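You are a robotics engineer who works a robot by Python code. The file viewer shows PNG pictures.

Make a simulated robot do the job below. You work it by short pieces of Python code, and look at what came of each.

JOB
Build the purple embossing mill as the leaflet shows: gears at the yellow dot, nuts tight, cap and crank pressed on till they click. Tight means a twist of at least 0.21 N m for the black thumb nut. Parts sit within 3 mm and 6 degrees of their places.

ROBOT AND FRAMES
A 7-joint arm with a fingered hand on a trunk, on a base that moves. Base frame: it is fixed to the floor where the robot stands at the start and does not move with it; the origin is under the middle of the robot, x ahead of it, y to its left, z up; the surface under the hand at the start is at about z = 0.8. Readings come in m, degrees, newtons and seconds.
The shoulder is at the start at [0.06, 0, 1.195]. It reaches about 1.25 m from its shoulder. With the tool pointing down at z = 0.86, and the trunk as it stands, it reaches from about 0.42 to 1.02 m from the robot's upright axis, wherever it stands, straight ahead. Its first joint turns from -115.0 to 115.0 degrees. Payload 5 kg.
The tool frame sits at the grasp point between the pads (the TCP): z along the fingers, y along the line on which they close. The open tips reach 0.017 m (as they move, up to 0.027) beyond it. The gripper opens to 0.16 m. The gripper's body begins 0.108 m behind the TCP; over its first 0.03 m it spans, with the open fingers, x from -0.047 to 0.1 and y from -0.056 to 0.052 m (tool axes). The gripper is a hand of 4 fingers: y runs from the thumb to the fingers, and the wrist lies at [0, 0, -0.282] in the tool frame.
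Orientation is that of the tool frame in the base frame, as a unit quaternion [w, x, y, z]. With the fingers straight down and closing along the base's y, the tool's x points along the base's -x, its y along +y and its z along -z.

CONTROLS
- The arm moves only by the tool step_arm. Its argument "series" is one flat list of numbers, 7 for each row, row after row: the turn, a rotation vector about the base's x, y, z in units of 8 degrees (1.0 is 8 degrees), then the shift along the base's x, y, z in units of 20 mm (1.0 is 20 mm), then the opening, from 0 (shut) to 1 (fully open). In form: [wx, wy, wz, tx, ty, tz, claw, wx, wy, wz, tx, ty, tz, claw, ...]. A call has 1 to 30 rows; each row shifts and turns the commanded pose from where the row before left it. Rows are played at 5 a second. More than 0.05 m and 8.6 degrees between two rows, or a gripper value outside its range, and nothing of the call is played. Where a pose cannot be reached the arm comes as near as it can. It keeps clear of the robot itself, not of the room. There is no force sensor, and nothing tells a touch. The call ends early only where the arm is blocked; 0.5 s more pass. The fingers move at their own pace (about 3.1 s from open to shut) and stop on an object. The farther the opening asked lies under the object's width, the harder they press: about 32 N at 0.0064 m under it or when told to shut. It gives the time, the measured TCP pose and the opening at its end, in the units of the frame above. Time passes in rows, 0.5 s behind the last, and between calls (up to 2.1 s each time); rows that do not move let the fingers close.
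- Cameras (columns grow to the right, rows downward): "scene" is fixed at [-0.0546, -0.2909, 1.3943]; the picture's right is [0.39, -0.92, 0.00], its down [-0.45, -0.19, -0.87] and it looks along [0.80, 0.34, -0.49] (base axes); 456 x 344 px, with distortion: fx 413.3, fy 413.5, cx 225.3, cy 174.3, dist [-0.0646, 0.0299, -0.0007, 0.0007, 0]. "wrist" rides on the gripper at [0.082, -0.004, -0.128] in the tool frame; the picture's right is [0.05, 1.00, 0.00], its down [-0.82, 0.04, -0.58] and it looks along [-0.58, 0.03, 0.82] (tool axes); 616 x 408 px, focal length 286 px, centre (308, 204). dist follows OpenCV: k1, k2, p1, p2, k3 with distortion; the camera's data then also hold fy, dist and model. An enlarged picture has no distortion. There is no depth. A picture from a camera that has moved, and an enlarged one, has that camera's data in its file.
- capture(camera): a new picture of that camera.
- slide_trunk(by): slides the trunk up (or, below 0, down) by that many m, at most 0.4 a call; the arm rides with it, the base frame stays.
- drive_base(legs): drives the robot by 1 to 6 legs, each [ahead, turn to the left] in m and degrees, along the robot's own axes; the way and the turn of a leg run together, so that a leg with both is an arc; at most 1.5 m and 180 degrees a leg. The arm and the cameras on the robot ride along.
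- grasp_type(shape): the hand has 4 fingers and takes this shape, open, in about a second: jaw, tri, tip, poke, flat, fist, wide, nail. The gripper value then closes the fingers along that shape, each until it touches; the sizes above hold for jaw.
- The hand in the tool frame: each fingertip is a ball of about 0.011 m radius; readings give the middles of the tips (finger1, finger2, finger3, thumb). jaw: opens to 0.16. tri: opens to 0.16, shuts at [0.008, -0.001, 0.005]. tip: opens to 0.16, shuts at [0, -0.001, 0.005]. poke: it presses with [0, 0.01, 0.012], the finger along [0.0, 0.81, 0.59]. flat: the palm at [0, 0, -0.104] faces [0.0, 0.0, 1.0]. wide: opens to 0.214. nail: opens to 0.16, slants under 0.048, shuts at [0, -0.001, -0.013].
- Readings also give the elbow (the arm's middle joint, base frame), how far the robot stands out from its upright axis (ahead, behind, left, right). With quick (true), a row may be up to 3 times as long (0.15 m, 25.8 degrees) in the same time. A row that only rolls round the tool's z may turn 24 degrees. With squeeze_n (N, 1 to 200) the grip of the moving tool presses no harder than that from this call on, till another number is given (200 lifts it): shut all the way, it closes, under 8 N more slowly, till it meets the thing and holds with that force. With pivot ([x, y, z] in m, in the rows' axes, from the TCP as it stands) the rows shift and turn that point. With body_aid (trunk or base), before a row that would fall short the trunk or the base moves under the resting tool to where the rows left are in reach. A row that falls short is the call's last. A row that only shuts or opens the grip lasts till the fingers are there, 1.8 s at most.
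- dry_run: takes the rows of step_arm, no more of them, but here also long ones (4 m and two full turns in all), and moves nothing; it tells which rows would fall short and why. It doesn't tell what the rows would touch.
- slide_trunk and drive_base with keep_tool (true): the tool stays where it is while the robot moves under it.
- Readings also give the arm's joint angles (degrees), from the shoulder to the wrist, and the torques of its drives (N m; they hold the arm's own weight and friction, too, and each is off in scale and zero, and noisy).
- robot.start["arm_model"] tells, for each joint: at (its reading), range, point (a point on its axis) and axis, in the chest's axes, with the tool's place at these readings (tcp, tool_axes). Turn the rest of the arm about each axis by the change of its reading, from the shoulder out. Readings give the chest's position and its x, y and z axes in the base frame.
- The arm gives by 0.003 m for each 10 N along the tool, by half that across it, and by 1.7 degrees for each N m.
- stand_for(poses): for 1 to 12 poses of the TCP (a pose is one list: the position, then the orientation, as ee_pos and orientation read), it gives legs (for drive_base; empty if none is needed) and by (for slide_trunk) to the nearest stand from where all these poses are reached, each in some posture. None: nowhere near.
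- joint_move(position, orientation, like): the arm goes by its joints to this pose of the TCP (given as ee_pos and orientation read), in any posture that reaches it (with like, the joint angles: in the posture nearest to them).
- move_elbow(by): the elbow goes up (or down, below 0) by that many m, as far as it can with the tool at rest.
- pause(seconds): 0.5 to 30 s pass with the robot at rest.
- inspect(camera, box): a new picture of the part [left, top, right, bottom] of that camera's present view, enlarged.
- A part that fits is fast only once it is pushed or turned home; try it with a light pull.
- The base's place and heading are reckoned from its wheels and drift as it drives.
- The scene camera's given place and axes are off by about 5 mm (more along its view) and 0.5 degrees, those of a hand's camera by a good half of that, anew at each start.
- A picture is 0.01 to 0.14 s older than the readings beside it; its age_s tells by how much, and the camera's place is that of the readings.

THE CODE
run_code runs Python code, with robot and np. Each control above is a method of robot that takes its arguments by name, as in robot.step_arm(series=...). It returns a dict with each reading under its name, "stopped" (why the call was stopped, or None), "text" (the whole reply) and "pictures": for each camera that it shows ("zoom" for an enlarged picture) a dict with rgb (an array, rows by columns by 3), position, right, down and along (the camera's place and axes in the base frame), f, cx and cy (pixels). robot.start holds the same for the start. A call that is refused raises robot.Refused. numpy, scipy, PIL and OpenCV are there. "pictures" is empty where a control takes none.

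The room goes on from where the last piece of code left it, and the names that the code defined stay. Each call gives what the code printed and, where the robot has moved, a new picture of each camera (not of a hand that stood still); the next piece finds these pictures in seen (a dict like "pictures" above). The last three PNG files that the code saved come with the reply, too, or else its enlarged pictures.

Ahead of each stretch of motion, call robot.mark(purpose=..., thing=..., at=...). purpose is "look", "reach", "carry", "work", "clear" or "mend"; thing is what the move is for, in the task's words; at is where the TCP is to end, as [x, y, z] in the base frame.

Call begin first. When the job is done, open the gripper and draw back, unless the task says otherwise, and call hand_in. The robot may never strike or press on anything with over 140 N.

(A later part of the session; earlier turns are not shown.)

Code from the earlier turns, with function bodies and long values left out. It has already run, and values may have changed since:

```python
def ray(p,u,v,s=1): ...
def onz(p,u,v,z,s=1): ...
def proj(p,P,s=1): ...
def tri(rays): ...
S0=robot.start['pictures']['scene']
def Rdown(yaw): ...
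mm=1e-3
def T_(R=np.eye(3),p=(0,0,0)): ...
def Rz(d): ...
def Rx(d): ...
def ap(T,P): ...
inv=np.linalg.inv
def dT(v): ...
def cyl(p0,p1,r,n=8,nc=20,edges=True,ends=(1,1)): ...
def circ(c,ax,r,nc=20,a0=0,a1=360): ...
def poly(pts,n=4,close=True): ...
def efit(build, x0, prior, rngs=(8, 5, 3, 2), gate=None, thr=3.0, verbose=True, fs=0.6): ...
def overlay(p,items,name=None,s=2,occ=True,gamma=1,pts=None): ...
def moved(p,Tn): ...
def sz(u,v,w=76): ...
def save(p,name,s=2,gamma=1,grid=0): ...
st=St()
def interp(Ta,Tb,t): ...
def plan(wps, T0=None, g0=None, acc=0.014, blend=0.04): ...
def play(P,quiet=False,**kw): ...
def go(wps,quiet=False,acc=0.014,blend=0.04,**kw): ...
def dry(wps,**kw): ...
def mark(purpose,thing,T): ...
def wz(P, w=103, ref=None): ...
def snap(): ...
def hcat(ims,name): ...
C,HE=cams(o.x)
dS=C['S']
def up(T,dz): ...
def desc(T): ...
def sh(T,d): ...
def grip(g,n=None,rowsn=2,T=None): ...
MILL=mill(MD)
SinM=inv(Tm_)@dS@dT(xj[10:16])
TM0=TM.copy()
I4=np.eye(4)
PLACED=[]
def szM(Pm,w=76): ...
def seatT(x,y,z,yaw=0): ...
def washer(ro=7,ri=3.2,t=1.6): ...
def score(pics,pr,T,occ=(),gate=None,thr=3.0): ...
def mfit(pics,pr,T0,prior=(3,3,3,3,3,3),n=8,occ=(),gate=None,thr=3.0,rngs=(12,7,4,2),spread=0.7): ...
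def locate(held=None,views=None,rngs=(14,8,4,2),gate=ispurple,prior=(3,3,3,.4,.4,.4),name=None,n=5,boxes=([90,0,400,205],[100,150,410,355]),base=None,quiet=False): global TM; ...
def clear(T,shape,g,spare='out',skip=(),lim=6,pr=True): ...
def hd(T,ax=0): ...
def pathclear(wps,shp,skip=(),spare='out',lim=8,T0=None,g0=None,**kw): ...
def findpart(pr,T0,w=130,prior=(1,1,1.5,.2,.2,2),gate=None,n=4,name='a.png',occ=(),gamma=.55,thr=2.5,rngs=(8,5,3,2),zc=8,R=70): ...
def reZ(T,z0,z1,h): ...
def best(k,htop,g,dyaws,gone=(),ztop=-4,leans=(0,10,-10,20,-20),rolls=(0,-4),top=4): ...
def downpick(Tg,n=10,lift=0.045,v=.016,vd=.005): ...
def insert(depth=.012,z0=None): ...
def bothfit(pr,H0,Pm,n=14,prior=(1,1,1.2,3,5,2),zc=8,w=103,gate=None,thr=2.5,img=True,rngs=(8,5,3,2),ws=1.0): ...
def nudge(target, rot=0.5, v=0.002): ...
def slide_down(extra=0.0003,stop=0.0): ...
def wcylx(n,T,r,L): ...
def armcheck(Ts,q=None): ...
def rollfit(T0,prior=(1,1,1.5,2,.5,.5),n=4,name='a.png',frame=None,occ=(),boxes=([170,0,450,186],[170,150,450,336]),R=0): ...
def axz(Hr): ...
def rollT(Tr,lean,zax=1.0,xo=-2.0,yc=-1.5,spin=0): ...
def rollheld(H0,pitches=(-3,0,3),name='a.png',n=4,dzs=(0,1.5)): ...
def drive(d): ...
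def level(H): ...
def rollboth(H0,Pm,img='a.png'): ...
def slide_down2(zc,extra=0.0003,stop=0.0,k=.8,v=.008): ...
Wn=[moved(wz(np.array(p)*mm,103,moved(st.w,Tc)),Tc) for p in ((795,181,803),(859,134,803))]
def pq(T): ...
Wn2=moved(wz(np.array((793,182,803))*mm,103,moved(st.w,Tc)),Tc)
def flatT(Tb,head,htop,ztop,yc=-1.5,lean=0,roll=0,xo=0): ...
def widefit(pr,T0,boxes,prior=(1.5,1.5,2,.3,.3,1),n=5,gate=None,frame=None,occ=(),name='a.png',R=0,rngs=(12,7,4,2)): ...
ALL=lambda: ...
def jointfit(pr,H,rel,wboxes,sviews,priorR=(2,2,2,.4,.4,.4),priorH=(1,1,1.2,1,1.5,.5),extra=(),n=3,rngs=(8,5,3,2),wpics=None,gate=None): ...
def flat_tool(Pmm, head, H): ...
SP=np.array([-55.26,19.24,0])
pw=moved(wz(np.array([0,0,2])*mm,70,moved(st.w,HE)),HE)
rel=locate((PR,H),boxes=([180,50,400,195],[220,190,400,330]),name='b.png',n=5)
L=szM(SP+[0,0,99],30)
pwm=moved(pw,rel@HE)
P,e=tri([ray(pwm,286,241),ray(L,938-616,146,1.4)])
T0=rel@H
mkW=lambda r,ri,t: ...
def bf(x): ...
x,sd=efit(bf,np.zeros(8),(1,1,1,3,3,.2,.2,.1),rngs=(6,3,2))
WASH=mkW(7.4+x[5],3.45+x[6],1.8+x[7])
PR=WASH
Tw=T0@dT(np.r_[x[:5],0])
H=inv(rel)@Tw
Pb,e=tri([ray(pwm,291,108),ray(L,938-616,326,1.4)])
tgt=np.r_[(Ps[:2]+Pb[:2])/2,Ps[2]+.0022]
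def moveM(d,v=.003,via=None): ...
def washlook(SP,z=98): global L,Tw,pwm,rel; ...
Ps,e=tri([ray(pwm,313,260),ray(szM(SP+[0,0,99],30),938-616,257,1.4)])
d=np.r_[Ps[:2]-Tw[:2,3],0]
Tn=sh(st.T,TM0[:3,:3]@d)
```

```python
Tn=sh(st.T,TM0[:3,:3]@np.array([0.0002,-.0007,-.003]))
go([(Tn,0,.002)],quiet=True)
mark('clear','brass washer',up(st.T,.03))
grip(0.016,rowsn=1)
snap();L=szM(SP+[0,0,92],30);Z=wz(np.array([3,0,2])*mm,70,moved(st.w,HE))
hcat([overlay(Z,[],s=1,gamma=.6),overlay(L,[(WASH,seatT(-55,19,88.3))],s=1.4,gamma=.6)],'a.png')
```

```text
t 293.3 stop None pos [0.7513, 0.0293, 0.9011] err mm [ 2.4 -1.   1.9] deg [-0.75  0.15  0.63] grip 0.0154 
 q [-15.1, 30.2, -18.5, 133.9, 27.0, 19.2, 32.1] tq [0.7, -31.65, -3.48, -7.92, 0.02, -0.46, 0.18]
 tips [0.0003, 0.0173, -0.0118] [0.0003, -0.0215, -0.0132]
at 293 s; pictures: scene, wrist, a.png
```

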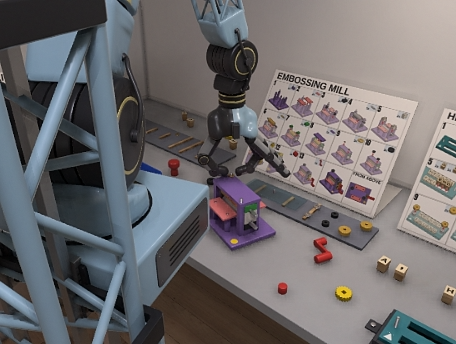

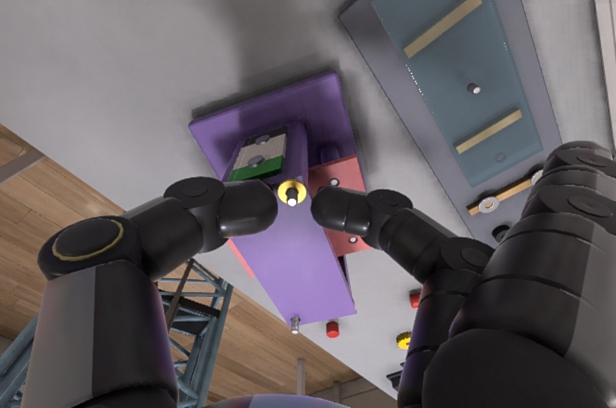

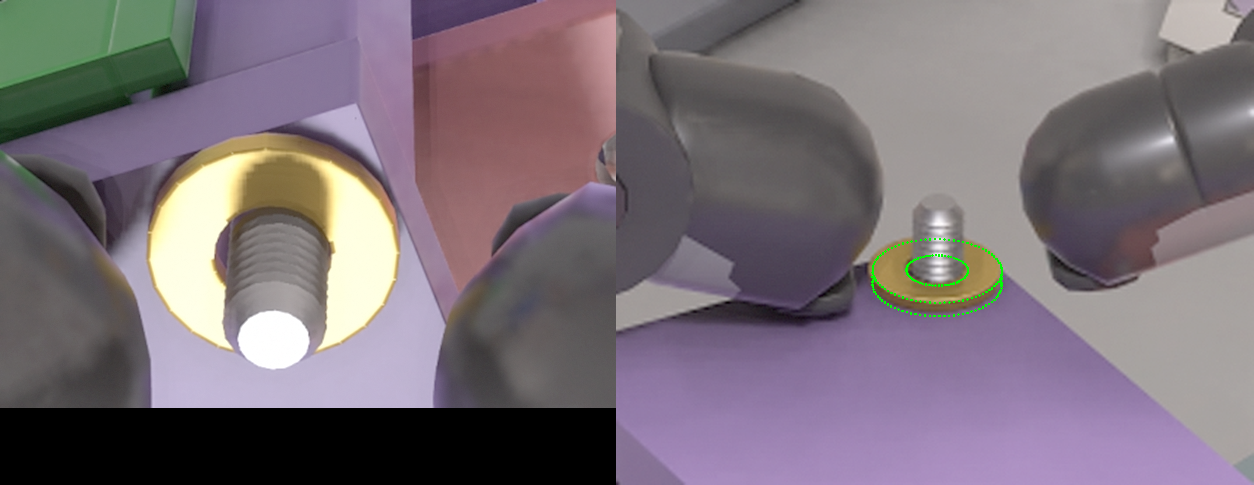

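```python
PLACED.append(('wash1',WASH,seatT(-55.1,18.9,88.3)))
Tb=T_(np.eye(3),[1.0993,.3747,.8068]);Tg=flatT(Tb,0,0,-2.9,yc=-.8);print(desc(Tg))
T1=up(st.T,.028);Tm=T_(Rdown(-35),[.88,.16,.945]);Th=up(Tg,.011)
wps=[(T1,.016,.025),(Tm,.016,.046),(up(Tg,.075),.016,.046),(Th,.016,.02)]
pathclear(wps,'nail',blend=.03,lim=10);dry(wps)
mark('reach','brass washer',Tg)
go(wps,blend=.03,acc=.016);print(st.r['fingertips'])
W0=washer(7.4,3.3,1.5)
Tb2=findpart(W0,Tb,w=80,zc=1,R=90,prior=(1,1,1.5,.1,.1,.1));print(desc(inv(st.T)@Tb2))
L=sz(*proj(moved(S0,dS),np.array([1.1,.375,.81]))[0],w=36);save(L,'b.png',s=2,gamma=.5)
```

```text
p [1100.1  374.7  803.9] rpy [180.   0.  90.]
path clearance [(3.8, ('topin', 'thumb')), (5.9, ('stud-1', 'finger')), (8.4, ('stE1', 'spare'))]
17 rows: every row is in reach
fingertips at the last pose, as now bent (base frame): [[1.226, 0.406, 0.832], [1.121, 0.376, 0.829], [1.226, 0.346, 0.832], [1.082, 0.375, 0.831]]
t 297.0 stop None pos [1.102, 0.3767, 0.8169] err mm [1.9 2.  2. ] deg [-0.57 -0.57  0.57] grip 0.0157 
 q [-27.0, 68.0, -8.5, 59.7, 9.0, 52.7, 17.2] tq [0.99, -57.72, -3.86, -14.7, 0.19, -0.44, 0.23]
[[0.0298, 0.1255, -0.0157], [0.0003, 0.0173, -0.0118], [-0.0302, 0.1254, -0.0147], [0.0003, -0.0215, -0.0132]]
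 score 0.54 p [1098.72  372.96  806.67] rpy [ 0.02  0.1  -0.01]
p [-1.74 -1.38  8.23] rpy [-179.98   -0.1    90.01]
at 297 s; pictures: scene, wrist, a.png, b.png
```

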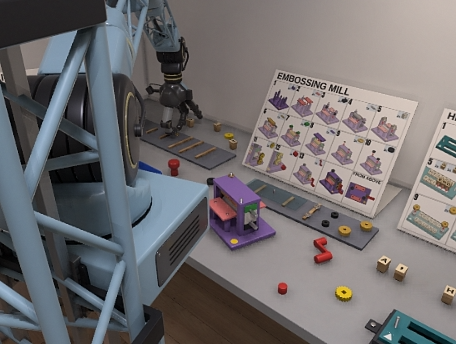

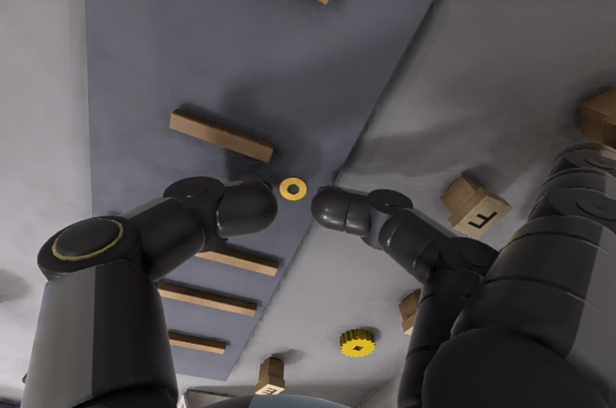

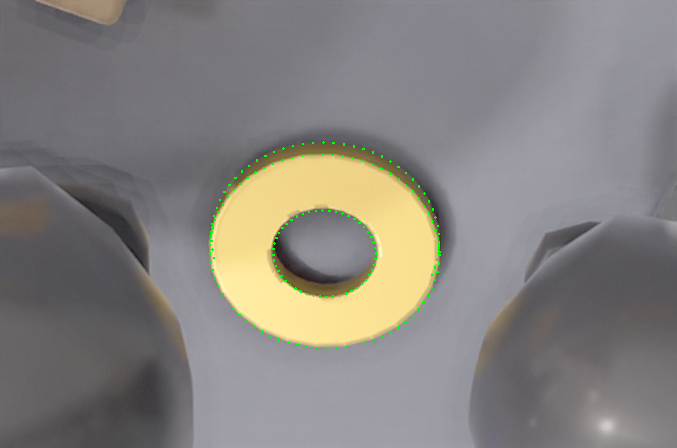

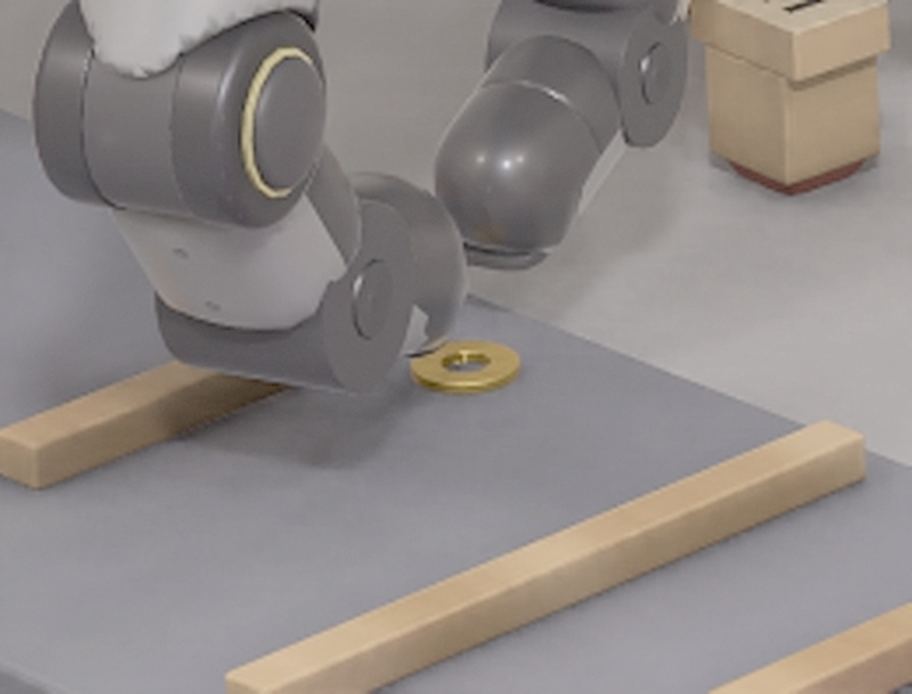

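```python
Tc=st.T@HE;Wg2=moved(wz(np.array([1167,209,803])*mm,70,moved(st.w,Tc)),Tc)
Tb=T_(np.eye(3),Tb2[:3,3]);Tg=flatT(Tb,0,0,-3.2,yc=-.5,xo=1.1);print(desc(Tg))
clear(Tg,'nail',16,'out',lim=8)
play(plan([(up(Tg,.005),.016,.005),(Tg,.016,.003)],blend=.002)+[(Tg,.016),(Tg,0),(Tg,0)],squeeze_n=5);print(st.r['fingertips'])
if st.r['grip_width']>0.002:
    mark('carry','brass washer',[.65,-.03,.90])
    go([(up(Tg,.035),0,.008)],acc=.006);print(st.r['fingertips'])
snap();Z=wz(np.array([0,0,2])*mm,70,moved(st.w,HE));overlay(moved(Z,HE),[(WASH,H)],'a.png',s=1,gamma=.6)
save(Wg2,'b.png',s=1,gamma=.7)
```

```text
p [1099.22  371.86  803.47] rpy [180.   0.  90.]
   [(-0.7, 'mat', 'thumb'), (6.8, 'table', 'thumb'), (7.8, 'stF', 'spare')]
t 298.8 stop None pos [1.1023, 0.3721, 0.8066] err mm [3.1 0.2 3.1] deg [-0.41 -0.57  0.49] grip 0.0076 
 q [-26.8, 68.7, -8.4, 59.8, 9.1, 51.8, 17.0] tq [1.05, -55.33, -3.39, -13.28, 0.07, -0.21, 0.3]
[[0.0304, 0.1234, -0.0124], [-0.0006, 0.0125, -0.0118], [-0.0303, 0.1232, -0.014], [0.0, -0.0168, -0.0135]]
t 300.5 stop None pos [1.102, 0.3714, 0.8405] err mm [ 2.8 -0.5  2. ] deg [-0.41 -0.57  0.49] grip 0.006 
 q [-26.8, 65.9, -8.5, 60.8, 8.8, 53.5, 17.0] tq [1.81, -58.19, -3.66, -14.07, 0.06, -0.24, 0.16]
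[[0.0301, 0.0999, 0.0021], [-0.0006, 0.0125, -0.0118], [-0.0299, 0.0999, 0.0018], [0.0, -0.0168, -0.0135]]
at 300 s; pictures: scene, wrist, a.png, b.png
```

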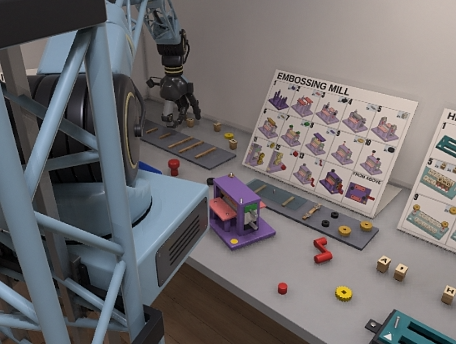

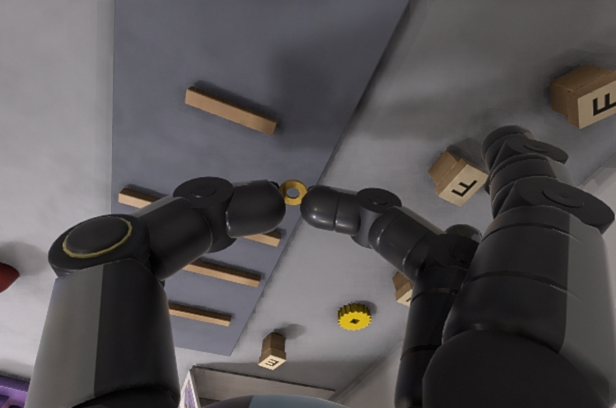

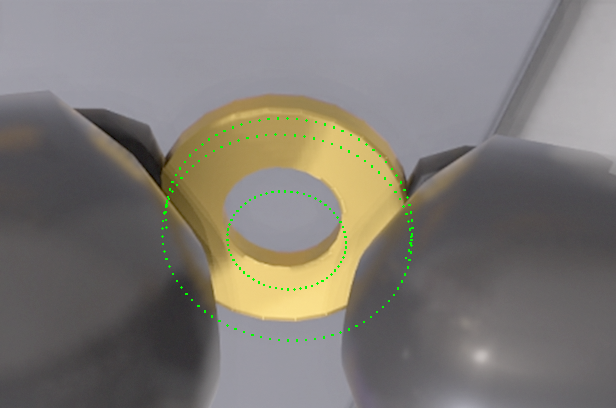

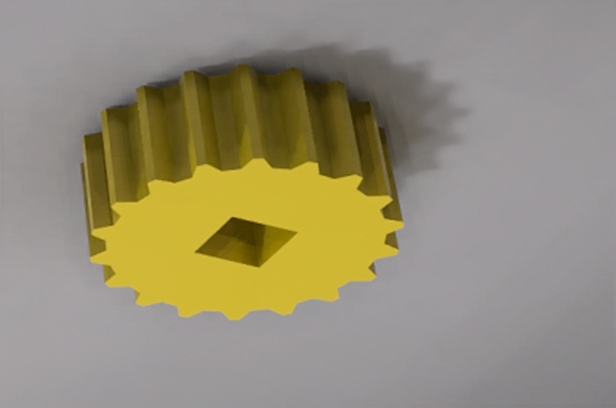

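```python
pw=moved(Z,HE);o,d=ray(pw,283,217);c=o+d*(-.0022-o[2])/d[2];H=T_(Rx(180),c+[0,0,.0018]);print(desc(H))
TM=sh(TM0,[-.001,.001,.0003]);SP=np.array([55.26,-19.24,0])
Th=flat_tool(SP+[0,0,103.5],-60,H);Ta=up(Th,.016);T1=interp(st.T,Ta,.22);T1[2,3]=Ta[2,3]
wps=[(T1,0,.035),(Ta,0,.04),(Th,0,.010)]
pathclear(wps,'nail',spare='both',blend=.025,g0=.006,lim=12);dry(wps)
mark('carry','brass washer',up(Th,-.012))
go(wps,blend=.025,acc=.01)
def washlook(SP,z=98,boxes=([150,30,420,209],[200,150,420,296])):
    global pwm,L,rel,Tw
    rel=locate((PR,H),boxes=boxes,n=4,name='b.png')
    pwm=moved(wz(np.array([3,0,2])*mm,70,moved(st.w,HE)),rel@HE);L=szM(SP+[0,0,z],30)
    Tw=mfit([pwm,L],WASH,rel@H,(1,1,1.5,3,3,.01),n=8,thr=2.5,rngs=(14,8,4,2))
    hcat([overlay(pwm,[(WASH,Tw),(MILL,I4)],s=1,gamma=.6),overlay(L,[(WASH,Tw),(MILL,I4)],s=1.4,gamma=.6)],'a.png')
    print('H',desc(inv(rel)@Tw))
washlook(SP)
```

```text
p [ 1.57 -1.23 -0.4 ] rpy [180.   0.   0.]
path clearance [(4.6, ('stF', 'spare')), (8.5, ('stud1', 'finger')), (10.8, ('stud1', 'thumb'))]
20 rows: every row is in reach
fingertips at the last pose, as now bent (base frame): [[0.731, -0.104, 0.915], [0.661, -0.044, 0.928], [0.68, -0.134, 0.915], [0.646, -0.018, 0.93]]
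t 305.0 stop None pos [0.6544, -0.0337, 0.9154] err mm [ 2.8 -0.2  1.8] deg [-0.25  0.05  0.49] grip 0.0059 
 q [-2.9, 23.4, -16.2, 145.6, 27.2, 13.2, 20.2] tq [0.25, -27.66, -2.97, -6.26, -0.03, -0.27, 0.05]
 locate score 0.32 dev [ 1.22 -0.39 -1.32] [-0.16 -0.03 -0.12] sd [0.49 0.14 0.78]
 score 0.30 p [ 53.88 -19.06 105.06] rpy [ -1.34  -1.39 157.71]
H p [ 1.7  -1.19 -0.65] rpy [178.82   1.42  -0.02]
at 305 s; pictures: scene, wrist, b.png, a.png
```

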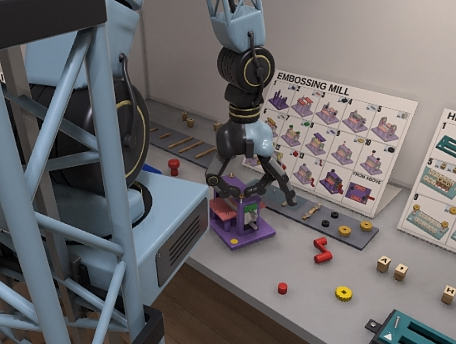

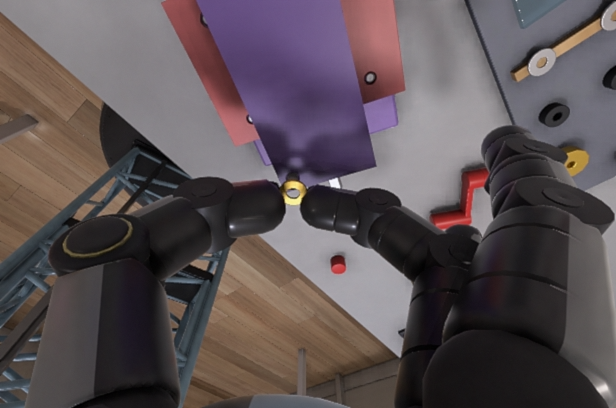

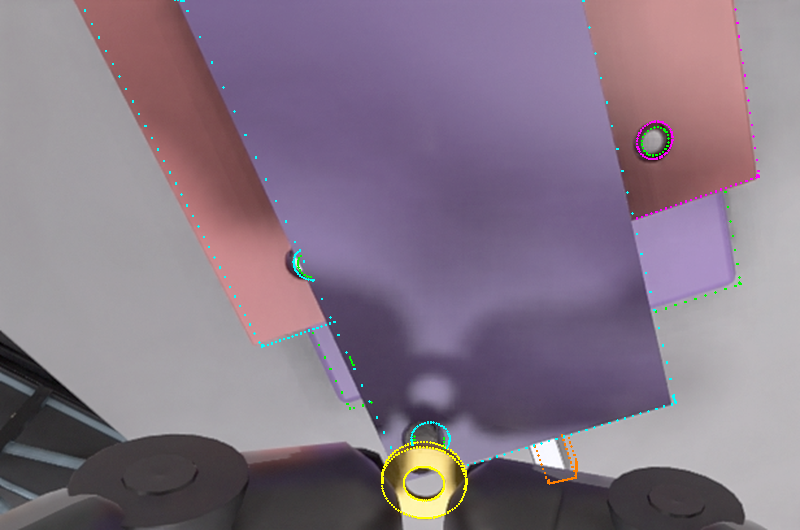

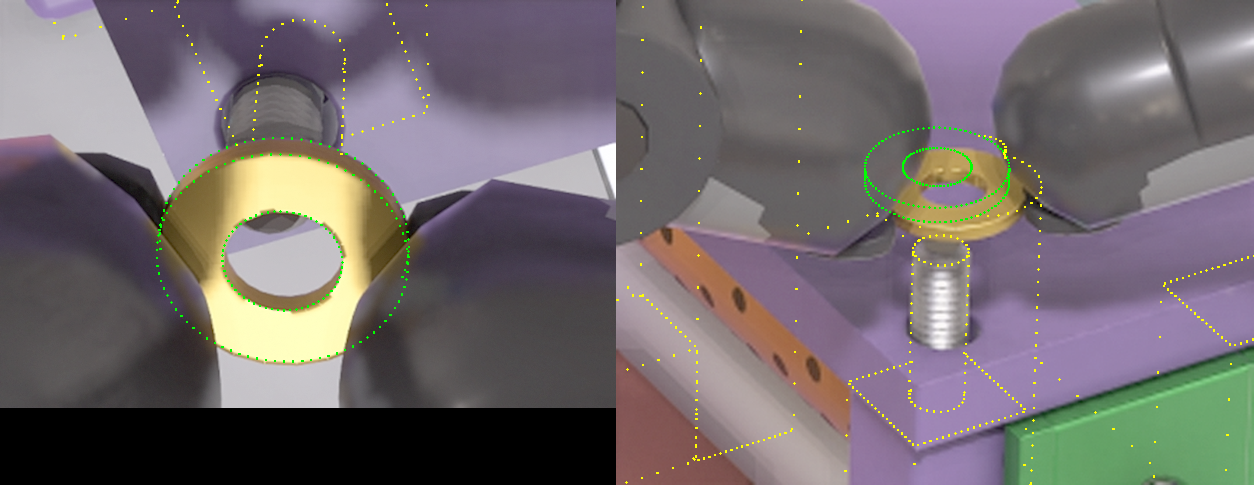

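```python
from scipy.optimize import least_squares
def relfix(rel,pw_tool,wobs,L,sobs):
    # wobs: (mill point, pixel) in the wrist zoom; sobs: (tool point, pixel) in the scene zoom
    def res(t):
        r=sh(rel,t*mm);q=moved(pw_tool,r@HE)
        return np.concatenate([proj(q,np.array(P)*mm)[0]-uv for P,uv in wobs]+[1.5*(proj(L,ap(r,P))[0]-uv) for P,uv in sobs])
    s=least_squares(res,np.zeros(3));print('shift',s.x.round(2),'res',s.fun.round(1));return sh(rel,s.x*mm)
Pb,e=onz(L,944-616,326,.0883,1.4),0;Pt=onz(L,941-616,251,.0976,1.4);print(Pb*1000,Pt*1000)
rel=relfix(rel,pwm,[((55.7,-19.0,88.3),(279,122))],L,[(ap(H,[0,0,.0018]),np.array([954-616,186])/1.4)])
st.rel=rel;TM=st.T@inv(rel)
pwm=moved(pwm,rel@HE);Tw=mfit([pwm,L],WASH,rel@H,(.7,.7,1,3,3,.01),n=4,thr=2.5,rngs=(6,3,2));print(desc(inv(rel)@Tw))
hcat([overlay(pwm,[(WASH,Tw),(MILL,I4)],s=1,gamma=.6),overlay(L,[(WASH,Tw),(MILL,I4)],s=1.4,gamma=.6)],'a.png')
```

```text
[ 55.2726 -18.6712  88.3   ] [ 55.244  -19.2719  97.6   ]
shift [ 1.57  1.11 -1.38] res [ 0.5  0.1  0.8 -0. ]
 score 0.45 p [ 55.68 -18.03 103.3 ] rpy [ -1.8   -0.91 157.7 ]
p [ 1.45 -1.18 -0.27] rpy [178.36   0.94  -0.01]
at 305 s; pictures: a.png
```

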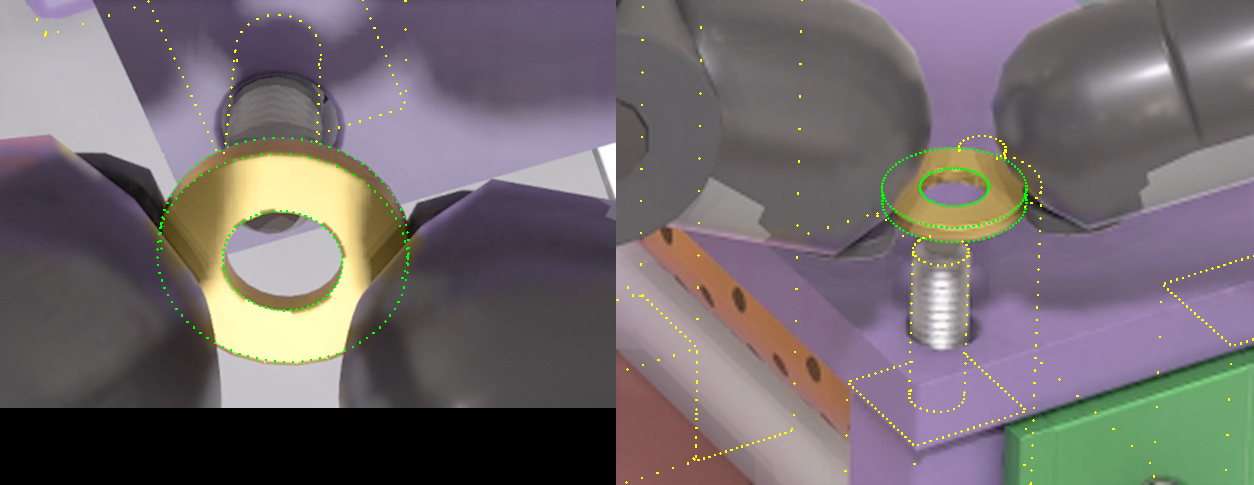

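```python
H=inv(rel)@Tw
moveM(np.array([55.25,-19.2,99.7])*mm-Tw[:3,3],via=.0015)
def washlook2(SP,z=98):
    global pwm,L,rel,Tw
    snap();rel=inv(TM)@st.T
    pwm=moved(wz(np.array([3,0,2])*mm,70,moved(st.w,HE)),rel@HE);L=szM(SP+[0,0,z],30)
    hcat([overlay(pwm,[(WASH,rel@H),(MILL,I4)],s=1,gamma=.6),overlay(L,[(WASH,rel@H),(MILL,I4)],s=1.4,gamma=.6)],'a.png')
    print(desc(rel@H),proj(pwm,(SP+[0,0,97.6])*mm),proj(pwm,(SP+[0,0,88.3])*mm))
washlook2(SP)
```

```text
t 305.9 stop None pos [0.6526, -0.0325, 0.9125] err mm [ 1.6 -0.1  2.5] deg [-0.33 -0.09  0.49] grip 0.0059 
 q [-2.4, 23.8, -15.5, 145.8, 27.8, 12.5, 19.9] tq [1.42, -26.13, -3.52, -5.95, 0.24, -0.39, 0.04]
p [ 55.26 -19.19  99.7 ] rpy [ -1.8   -0.91 157.7 ] [[285.6284 226.0695]] [[290.9205 146.5624]]
at 306 s; pictures: scene, wrist, a.png
```

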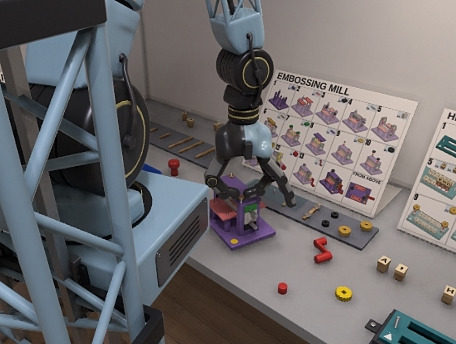

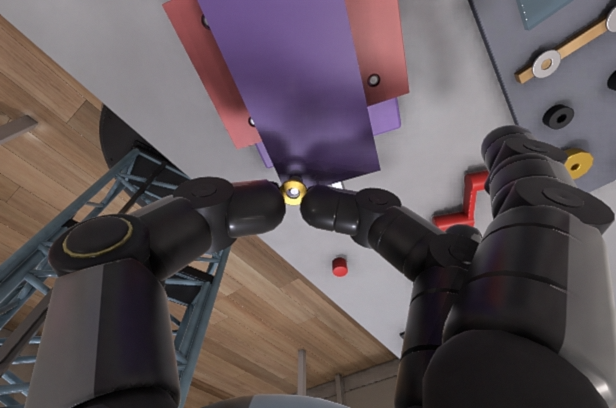

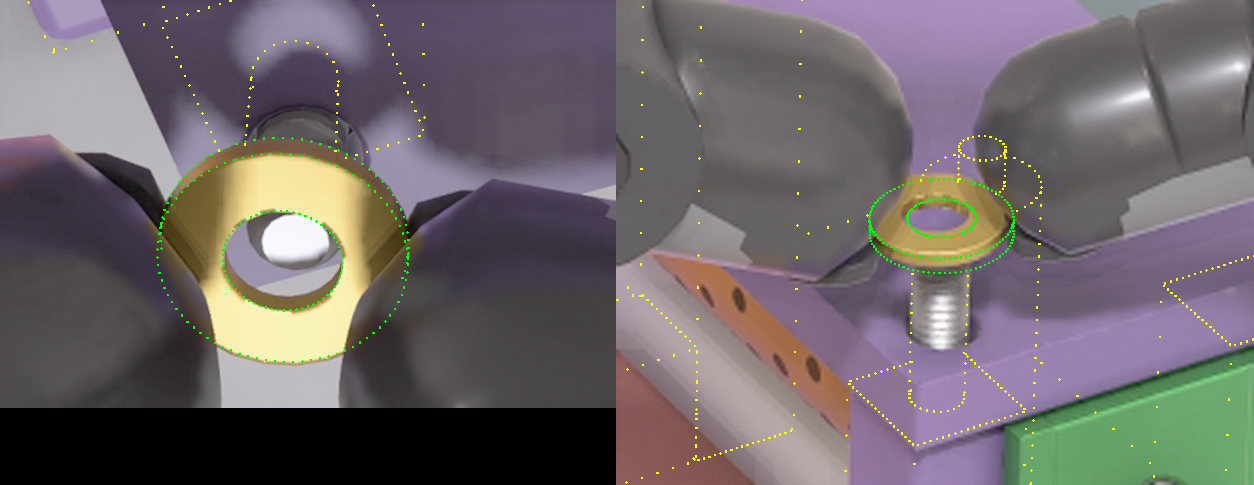

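```python
rel=relfix(rel,pwm,[((55.25,-19.25,97.6),(296,238))],L,[(ap(H,[0,0,.0018]),np.array([939-616,213])/1.4)])
st.rel=rel;TM=st.T@inv(rel);Tw=rel@H;print(desc(Tw))
d=np.r_[(np.array([55.25,-19.25])*mm-Tw[:2,3])*.85,0];print(d*1000)
Tn=sh(st.T,TM0[:3,:3]@d)
go([(up(Tn,-.001),0,.002),(up(Tn,-.0065),0,.003)],blend=.0005)
washlook2(SP,96)
```

```text
shift [-1.03 -0.14  0.15] res [-2.2 -0.4 -3.5  0.2]
p [ 54.23 -19.34  99.85] rpy [ -1.8   -0.91 157.7 ]
[0.8667 0.0732 0.    ]
t 306.9 stop None pos [0.6536, -0.0329, 0.9067] err mm [3.1 0.2 3.2] deg [-0.25  0.05  0.6 ] grip 0.0059 
 q [-1.2, 24.7, -14.2, 145.8, 28.4, 11.6, 19.2] tq [1.45, -27.97, -2.47, -6.11, 0.04, -0.4, 0.2]
p [ 55.11 -19.25  93.35] rpy [ -1.8   -0.91 157.7 ] [[283.4991 286.8862]] [[289.0732 201.7122]]
at 307 s; pictures: scene, wrist, a.png
```

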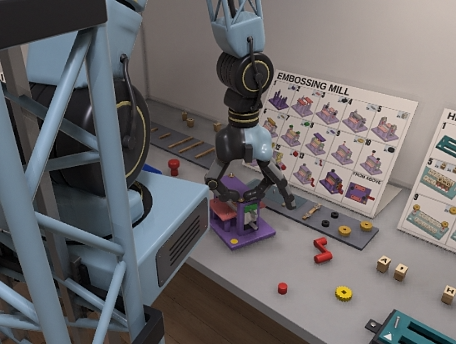

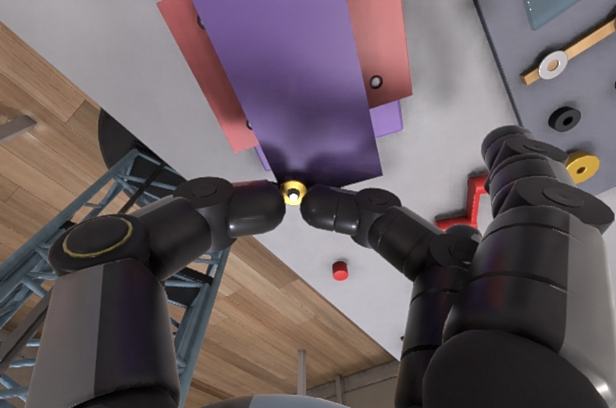

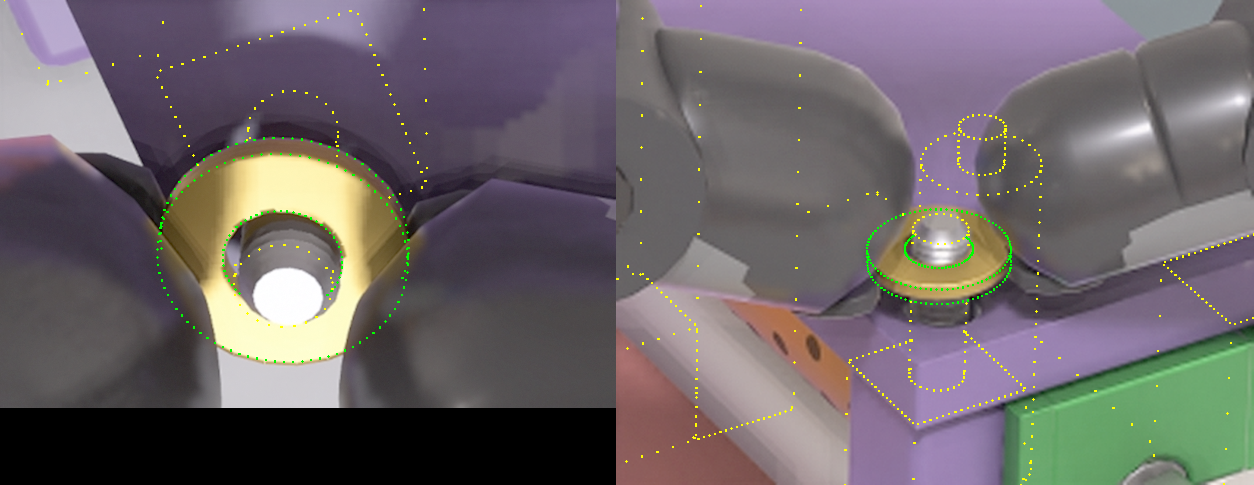

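```python
go([(up(st.T,-.003),0,.002)],quiet=True)
mark('clear','brass washer',up(st.T,.03))
grip(0.016,rowsn=1)
snap();L=szM(SP+[0,0,92],30);Z=wz(np.array([3,0,2])*mm,70,moved(st.w,HE))
hcat([overlay(Z,[],s=1,gamma=.6),overlay(L,[(WASH,seatT(55.2,-19.2,88.3))],s=1.4,gamma=.6)],'a.png')
PLACED.append(('wash2',WASH,seatT(55.2,-19.2,88.3)))
Ln=sz(*proj(moved(S0,dS),np.array([.859,.134,.805]))[0],w=30)
hcat([overlay(Ln,[],s=1.4,gamma=.45),overlay(Wn2,[],s=1,gamma=.45)],'b.png')
```

```text
t 309.1 stop None pos [0.653, -0.0332, 0.9013] err mm [ 2.5 -0.1  0.8] deg [-0.33 -0.09  0.6 ] grip 0.0152 
 q [-0.5, 25.2, -13.3, 145.8, 28.9, 11.0, 18.8] tq [1.8, -26.49, -1.9, -6.54, 0.05, -0.37, 0.18]
 tips [-0.0005, 0.0191, -0.0119] [0.0, -0.0216, -0.0141]
at 309 s; pictures: scene, wrist, a.png, b.png
```

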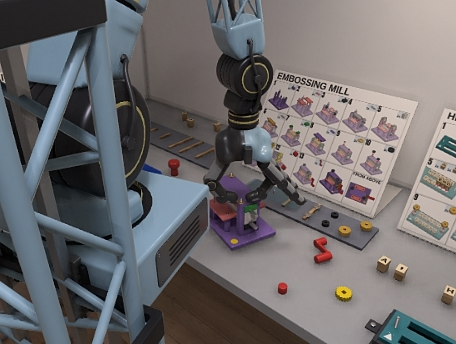

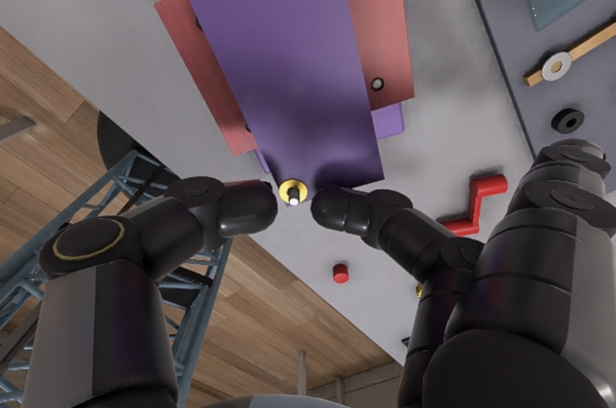

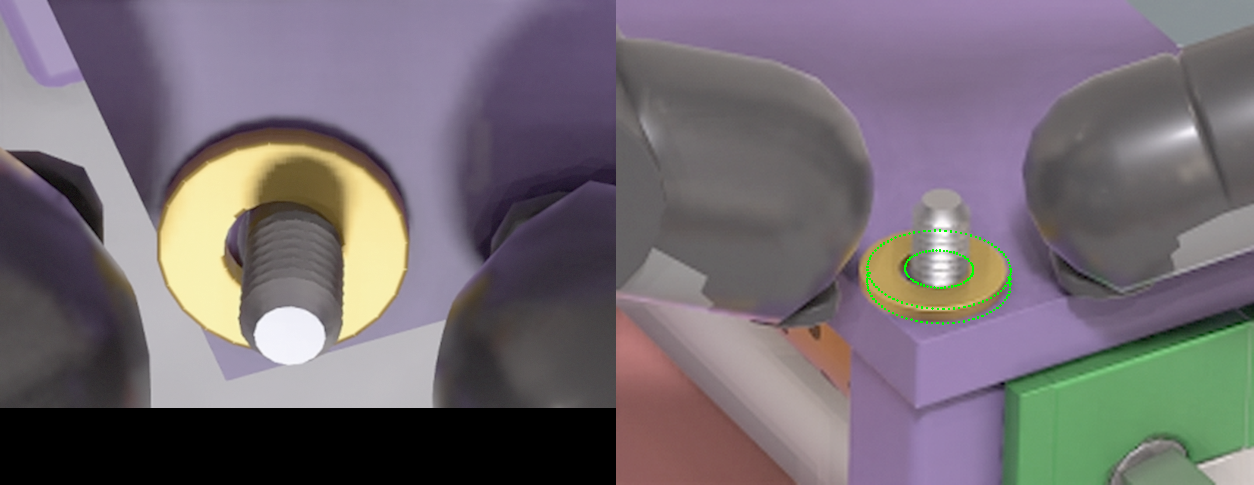

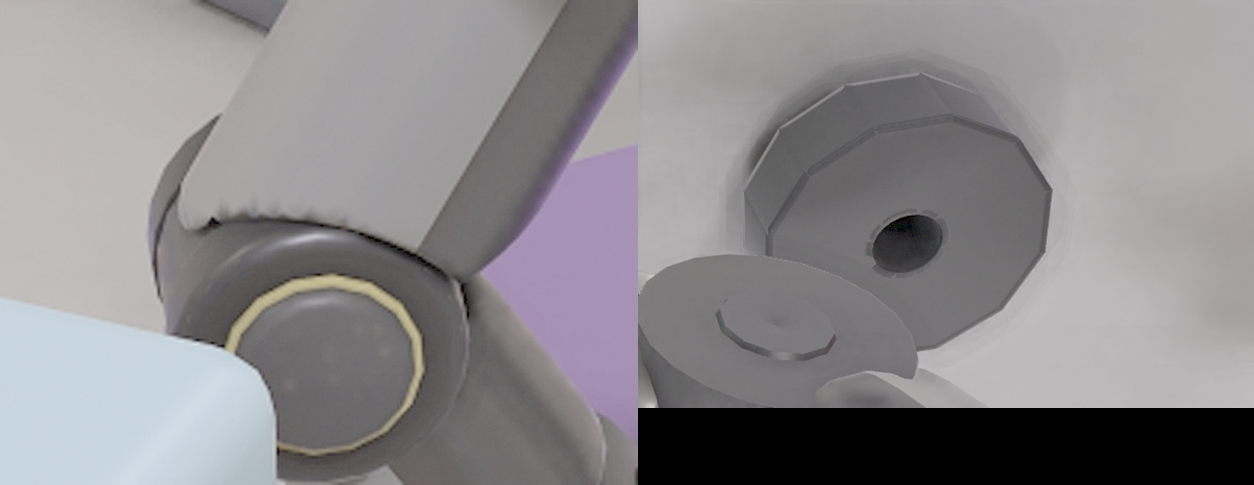

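```python
def nut(R=14.5,h=9,rh=3.1,ph=0):
    # origin: centre of the top face, z up
    a=np.radians(ph+15+30*np.arange(12));V=np.stack([R*np.cos(a),R*np.sin(a)],1)
    pr=[cyl((0,0,-h),(0,0,-.05),R*.955,edges=False),circ((0,0,0),(0,0,1),rh,12)]
    pr+=poly([(x,y,0) for x,y in V],n=3)+poly([(x,y,-h) for x,y in V],n=3)
    return pr
def nutfit(pics,P0,R=14.5,h=9,prior=(3,3,3,.01,.01,8,.7,1.5)):
    best=None
    for ph in (0,10,20):
        T0=T_(Rz(ph),P0)
        bf=lambda x:[(p,nut(R+x[6],h+x[7]),T0@dT(x[:6]),()) for p in pics]
        x,sd=efit(bf,np.zeros(8),prior,rngs=(20,12,7,4,2),thr=2,verbose=False);B=bf(x);s=score(pics,B[0][1],B[0][2],(),None,2)
        if best is None or s>best[0]: best=(s,B[0][1],B[0][2],x,sd)
    print('%.2f'%best[0],desc(best[2]),'R,h',round(R+best[3][6],2),round(h+best[3][7],2),best[4].round(2));return best[1],best[2]
P2,e=tri([ray(Wn[0],289,228),ray(Wn2,908-638,243)]);print(P2*1000,e)
N2,T2n=nutfit([Wn[0],Wn2],P2)
P1=onz(Wn[1],896-616,234,T2n[2,3]);print(P1*1000)
N1,T1n=nutfit([Wn[1]],P1,prior=(3,3,.1,.01,.01,8,.7,1.5))
hcat([overlay(Wn[0],[(N2,T2n)],s=.8,gamma=.5),overlay(Wn2,[(N2,T2n)],s=.8,gamma=.5),overlay(Wn[1],[(N1,T1n)],s=.8,gamma=.5)],'a.png')
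```

```text
[763.3321 182.461  842.0178] [0.6, 0.6]
0.10 p [766.97 181.71 836.53] rpy [ 0.    0.   -3.75] R,h 14.74 7.85 [0.59 0.11 0.71 0.01 0.01 1.38 0.1  0.17]
[821.2876 142.2162 836.5294]
0.55 p [821.38 142.16 836.52] rpy [-0.    0.    7.95] R,h 11.58 10.11 [0.14 0.05 0.1  0.01 0.01 1.08 0.03 0.12]
at 309 s; pictures: a.png
```

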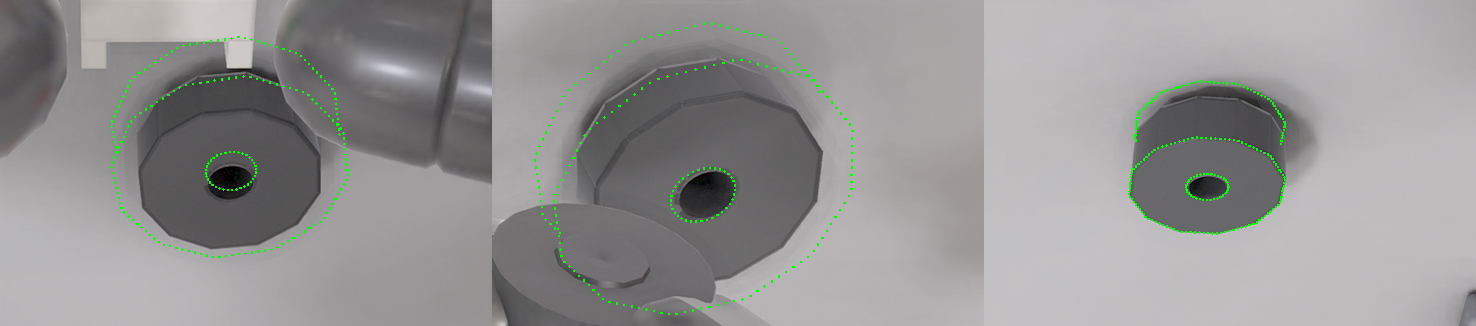

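```python
pf=(3,3,.05,.01,.01,8,.7,1)
Na,Ta_=nutfit([Wn[0]],onz(Wn[0],289,228,.811),R=14,h=9,prior=pf)
N2,T2n=nutfit([Wn2],onz(Wn2,908-638,243,.810),R=14,h=9,prior=pf)
N1,T1n=nutfit([Wn[1]],onz(Wn[1],896-616,234,.811),R=14,h=9,prior=pf)
hcat([overlay(Wn[0],[(Na,Ta_)],s=.8,gamma=.5),overlay(Wn2,[(N2,T2n)],s=.8,gamma=.5),overlay(Wn[1],[(N1,T1n)],s=.8,gamma=.5)],'a.png')
for k,Tn_ in (('nut1',T1n),('nut2',T2n)):
  for head in range(-180,180,30):
    h_=hd(Tn_)%30+head
    T=flatT(Tn_,h_,0,-3,yc=-1);print(k,round(h_),[c for c in clear(T,'nail',27,'out',skip=(k,),lim=8,pr=False)],[c for c in clear(T,'nail',17,'both',skip=(k,),lim=3,pr=False) if c[2]=='spare' and c[1]!='table'])
```

```text
0.60 p [791.38 178.5  811.  ] rpy [-0.    0.   -8.36] R,h 13.9 9.13 [0.06 0.03 0.05 0.01 0.01 0.81 0.03 0.1 ]
0.53 p [787.77 177.76 810.  ] rpy [-0.   -0.   20.69] R,h 14.08 8.51 [0.05 0.04 0.05 0.01 0.01 0.68 0.03 0.09]
0.76 p [854.68 131.48 811.  ] rpy [-0.    0.    7.75] R,h 13.91 9.05 [0.08 0.04 0.05 0.01 0.01 0.97 0.03 0.08]
nut1 -172 [(0.3, 'base', 'spare')] [(0.3, 'base', 'spare')]
nut1 -142 [(-0.2, 'base', 'spare'), (3.0, 'col-11', 'spare')] [(-9.2, 'base', 'spare'), (3.0, 'col-11', 'spare')]
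nut1 -112 [(-4.6, 'glass', 'spare'), (-0.2, 'base', 'spare'), (5.5, 'mat2', 'spare')] [(-12.5, 'mat2', 'spare'), (-10.5, 'glass', 'spare'), (-9.2, 'base', 'spare')]
nut1 -82 [(-5.5, 'glass', 'spare'), (5.5, 'mat2', 'spare')] [(-12.5, 'mat2', 'spare'), (-7.7, 'glass', 'spare')]
nut1 -52 [(-4.2, 'glass', 'spare'), (5.5, 'mat2', 'spare')] [(-6.0, 'glass', 'spare'), (-2.9, 'mat2', 'spare')]
nut1 -22 [] []
nut1 8 [(5.5, 'mat', 'spare')] [(-12.5, 'mat', 'spare')]
nut1 38 [(5.5, 'mat', 'spare')] [(-12.5, 'mat', 'spare')]
nut1 68 [(-16.9, 'stampR', 'spare'), (-5.8, 'stampR0', 'spare')] [(-16.9, 'stampR', 'spare'), (-10.0, 'stampR0', 'spare')]
nut1 98 [(-19.0, 'stampR', 'spare'), (-9.5, 'stampR0', 'spare'), (6.7, 'tray2', 'spare')] [(-19.0, 'stampR', 'spare'), (-9.5, 'stampR0', 'spare')]
nut1 128 [] [(-2.2, 'nut2', 'spare')]
nut1 158 [] [(-3.7, 'nut2', 'spare')]
nut2 -159 [] [(2.2, 'base', 'spare')]
nut2 -129 [(-4.7, 'col-1-1', 'spare'), (-4.4, 'sill-1', 'spare'), (-1.2, 'base', 'spare'), (7.1, 'greyinshaft', 'spare')] [(-10.2, 'base', 'spare'), (-4.7, 'col-1-1', 'spare'), (-4.4, 'sill-1', 'spare')]
nut2 -99 [(-3.3, 'sill-1', 'spare'), (-2.5, 'col-1-1', 'spare'), (-1.2, 'base', 'spare'), (5.8, 'greyinshaft', 'spare')] [(-10.2, 'base', 'spare'), (-3.3, 'sill-1', 'spare'), (-2.5, 'col-1-1', 'spare')]
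nut2 -69 [] []
nut2 -39 [] [(-3.8, 'nut1', 'spare')]
nut2 -9 [] [(-9.1, 'nut1', 'spare')]
nut2 21 [(-11.4, 'stampR', 'spare'), (6.5, 'stampR0', 'spare')] [(-15.8, 'stampR', 'spare'), (-8.0, 'stampR0', 'spare')]
nut2 51 [(-8.1, 'stampR', 'spare'), (-0.7, 'tray1', 'spare'), (5.8, 'stampR0', 'spare')] [(-10.9, 'tray1', 'spare'), (-9.4, 'tray2', 'spare'), (-8.1, 'stampR', 'spare'), (-0.1, 'stampR0', 'spare')]
nut2 81 [(-5.5, 'tray1', 'spare'), (2.0, 'stampR', 'spare'), (3.5, 'tray2', 'spare')] [(-9.2, 'tray2', 'spare'), (-5.5, 'tray1', 'spare'), (-1.6, 'stampR', 'spare')]
nut2 111 [(3.6, 'tray2', 'spare')] [(-12.4, 'tray2', 'spare')]
nut2 141 [] []
nut2 171 [] []
at 309 s; pictures: a.png
```

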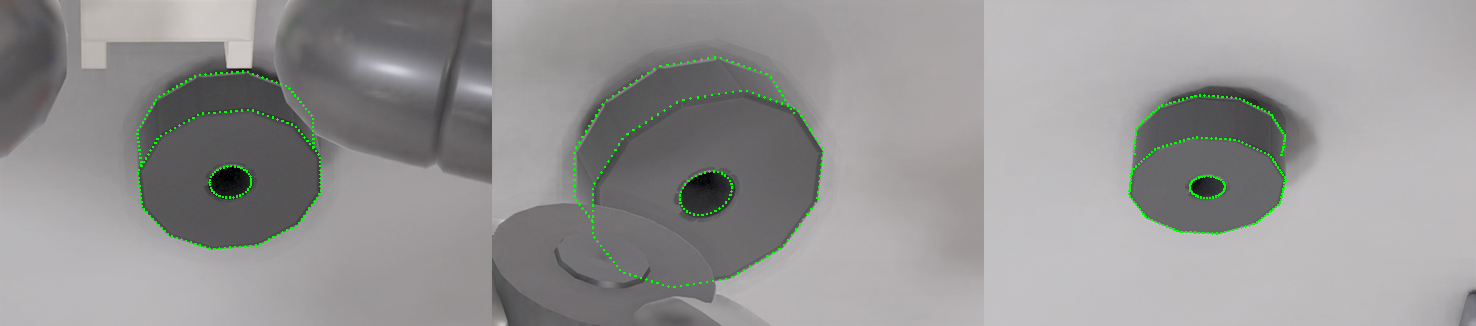

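```python
Tb=T_(Rz(21.6),[.7915,.1795,.809]);Tg=flatT(Tb,141.6,0,-3,yc=-1)
T1=up(st.T,.035);Tm=T_(Rdown(35),[.715,.06,.95]);T2=up(T_(Rdown(132),Tg[:3,3]),.115);Th=up(Tg,.016)
wps=[(T1,.018,.03),(Tm,.023,.0485),(T2,.027,.0485),(up(Tg,.06),.027,.04),(Th,.027,.025)]
print(len(plan(wps,acc=.02,blend=.02)));pathclear(wps,'nail',blend=.02,acc=.02,lim=10,skip=('nut2',));dry(wps)
mark('reach','black thumb nut',Tg)
go(wps,blend=.02,acc=.02);print(st.r['fingertips'])
NUT=nut(14,9,3.1)
Tb2=findpart(NUT,Tb,w=110,zc=-3,R=80,prior=(1,1,2,.1,.1,3))
Ln=sz(*proj(moved(S0,dS),np.array([.859,.134,.805]))[0],w=30);Ln2=sz(*proj(moved(S0,dS),np.array([.795,.181,.805]))[0],w=30)
hcat([overlay(Ln,[],s=1.4,gamma=.45),overlay(Ln2,[],s=1.4,gamma=.45)],'b.png')
```

```text
29
path clearance [(6.1, ('stud1', 'finger')), (7.1, ('topin', 'finger'))]
29 rows: every row is in reach
fingertips at the last pose, as now bent (base frame): [[0.679, 0.232, 0.837], [0.78, 0.192, 0.837], [0.716, 0.279, 0.838], [0.81, 0.168, 0.838]]
t 315.4 stop None pos [0.7941, 0.1786, 0.8261] err mm [ 3.4 -1.5  4.1] deg [ 0.67 -0.06  0.35] grip 0.0255 
 q [0.1, 42.6, 17.4, 124.8, -39.2, 17.7, -91.8] tq [0.92, -37.97, 2.08, -6.24, 0.06, -0.48, 0.16]
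[[0.0302, 0.1252, -0.0155], [0.0002, 0.0228, -0.0115], [-0.029, 0.1254, -0.0151], [0.0001, -0.0263, -0.0138]]
 score 0.44 p [787.74 180.18 808.13] rpy [ 0.01 -0.01 20.52]
at 315 s; pictures: scene, wrist, a.png, b.png
```

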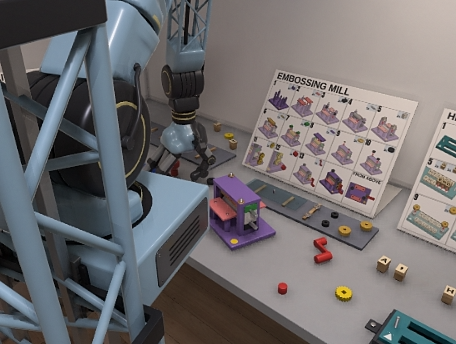

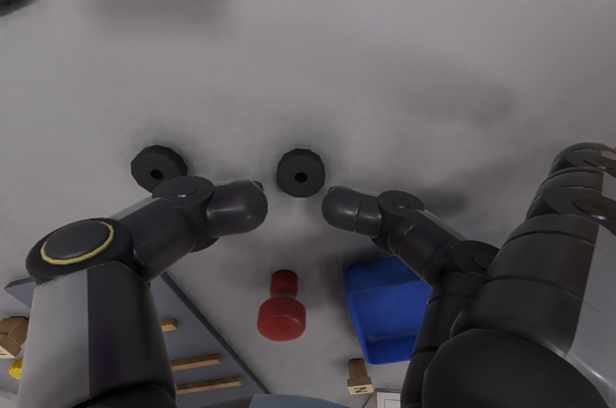

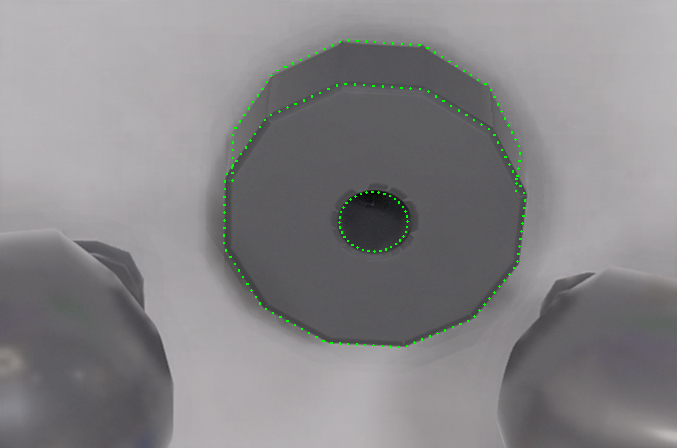

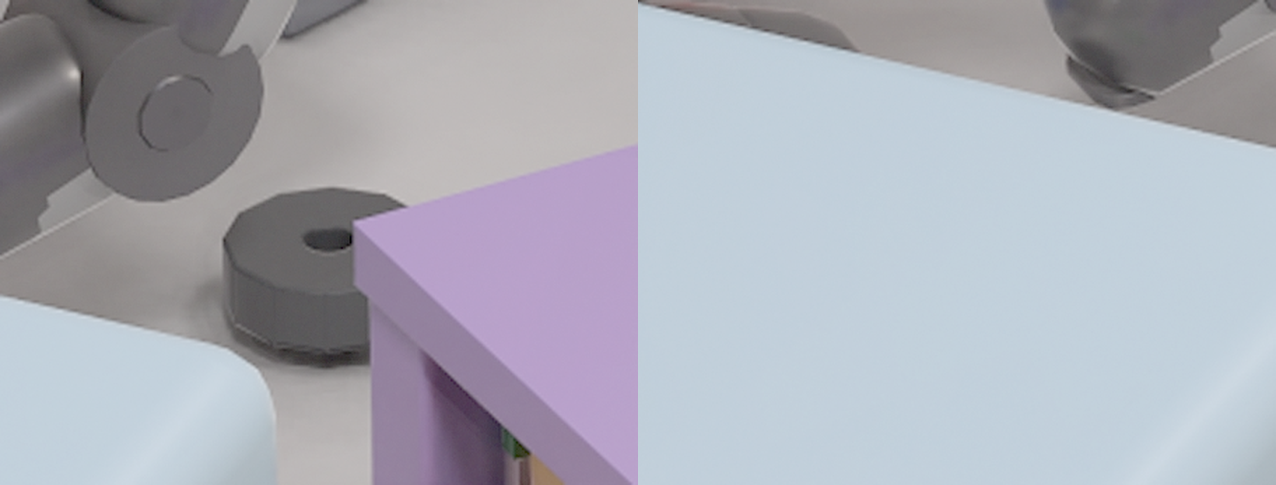

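```python
P,e=tri([ray(Wn2,270,243),ray(st.pw,374,221,1.1)]);print(P*1000,e)
P,e=tri([ray(Wn[0],289,228),ray(st.pw,374,221,1.1)]);print(P*1000,e)
Tc=st.T@HE;Wn1=moved(wz(np.array([857,132,808])*mm,103,moved(st.w,Tc)),Tc);wf=moved(st.w,Tc)
P,e=tri([ray(wf,156,174),ray(Wn[1],280,234)]);print(P*1000,e)
P,e=tri([ray(wf,156,174),ray(Ln,329,240,1.4)]);print(P*1000,e)
LnM=moved(Ln,SinM@inv(dS));print(ap(TM,onz(LnM,329,240,-.002,1.4))*1000)
N1,T1n=nutfit([Ln],onz(Ln,329,240,.809,1.4),R=14,h=9,prior=(3,3,.05,.01,.01,8,.7,1))
overlay(Ln,[(N1,T1n)],'a.png',s=2,gamma=.45)
```

```text
[786.2202 178.1994 812.2029] [0.02, 0.02]
[786.4419 178.182  814.791 ] [1.43, 1.43]
[848.8099 132.1952 813.811 ] [1.56, 1.56]
[850.1044 130.546  811.7318] [1.38, 1.38]
[-36.2618  11.8951 809.128 ]
0.51 p [855.76 131.86 809.  ] rpy [-0.   0.   6.5] R,h 14.18 11.21 [0.12 0.1  0.05 0.01 0.01 1.85 0.09 0.13]
at 315 s; pictures: a.png
```

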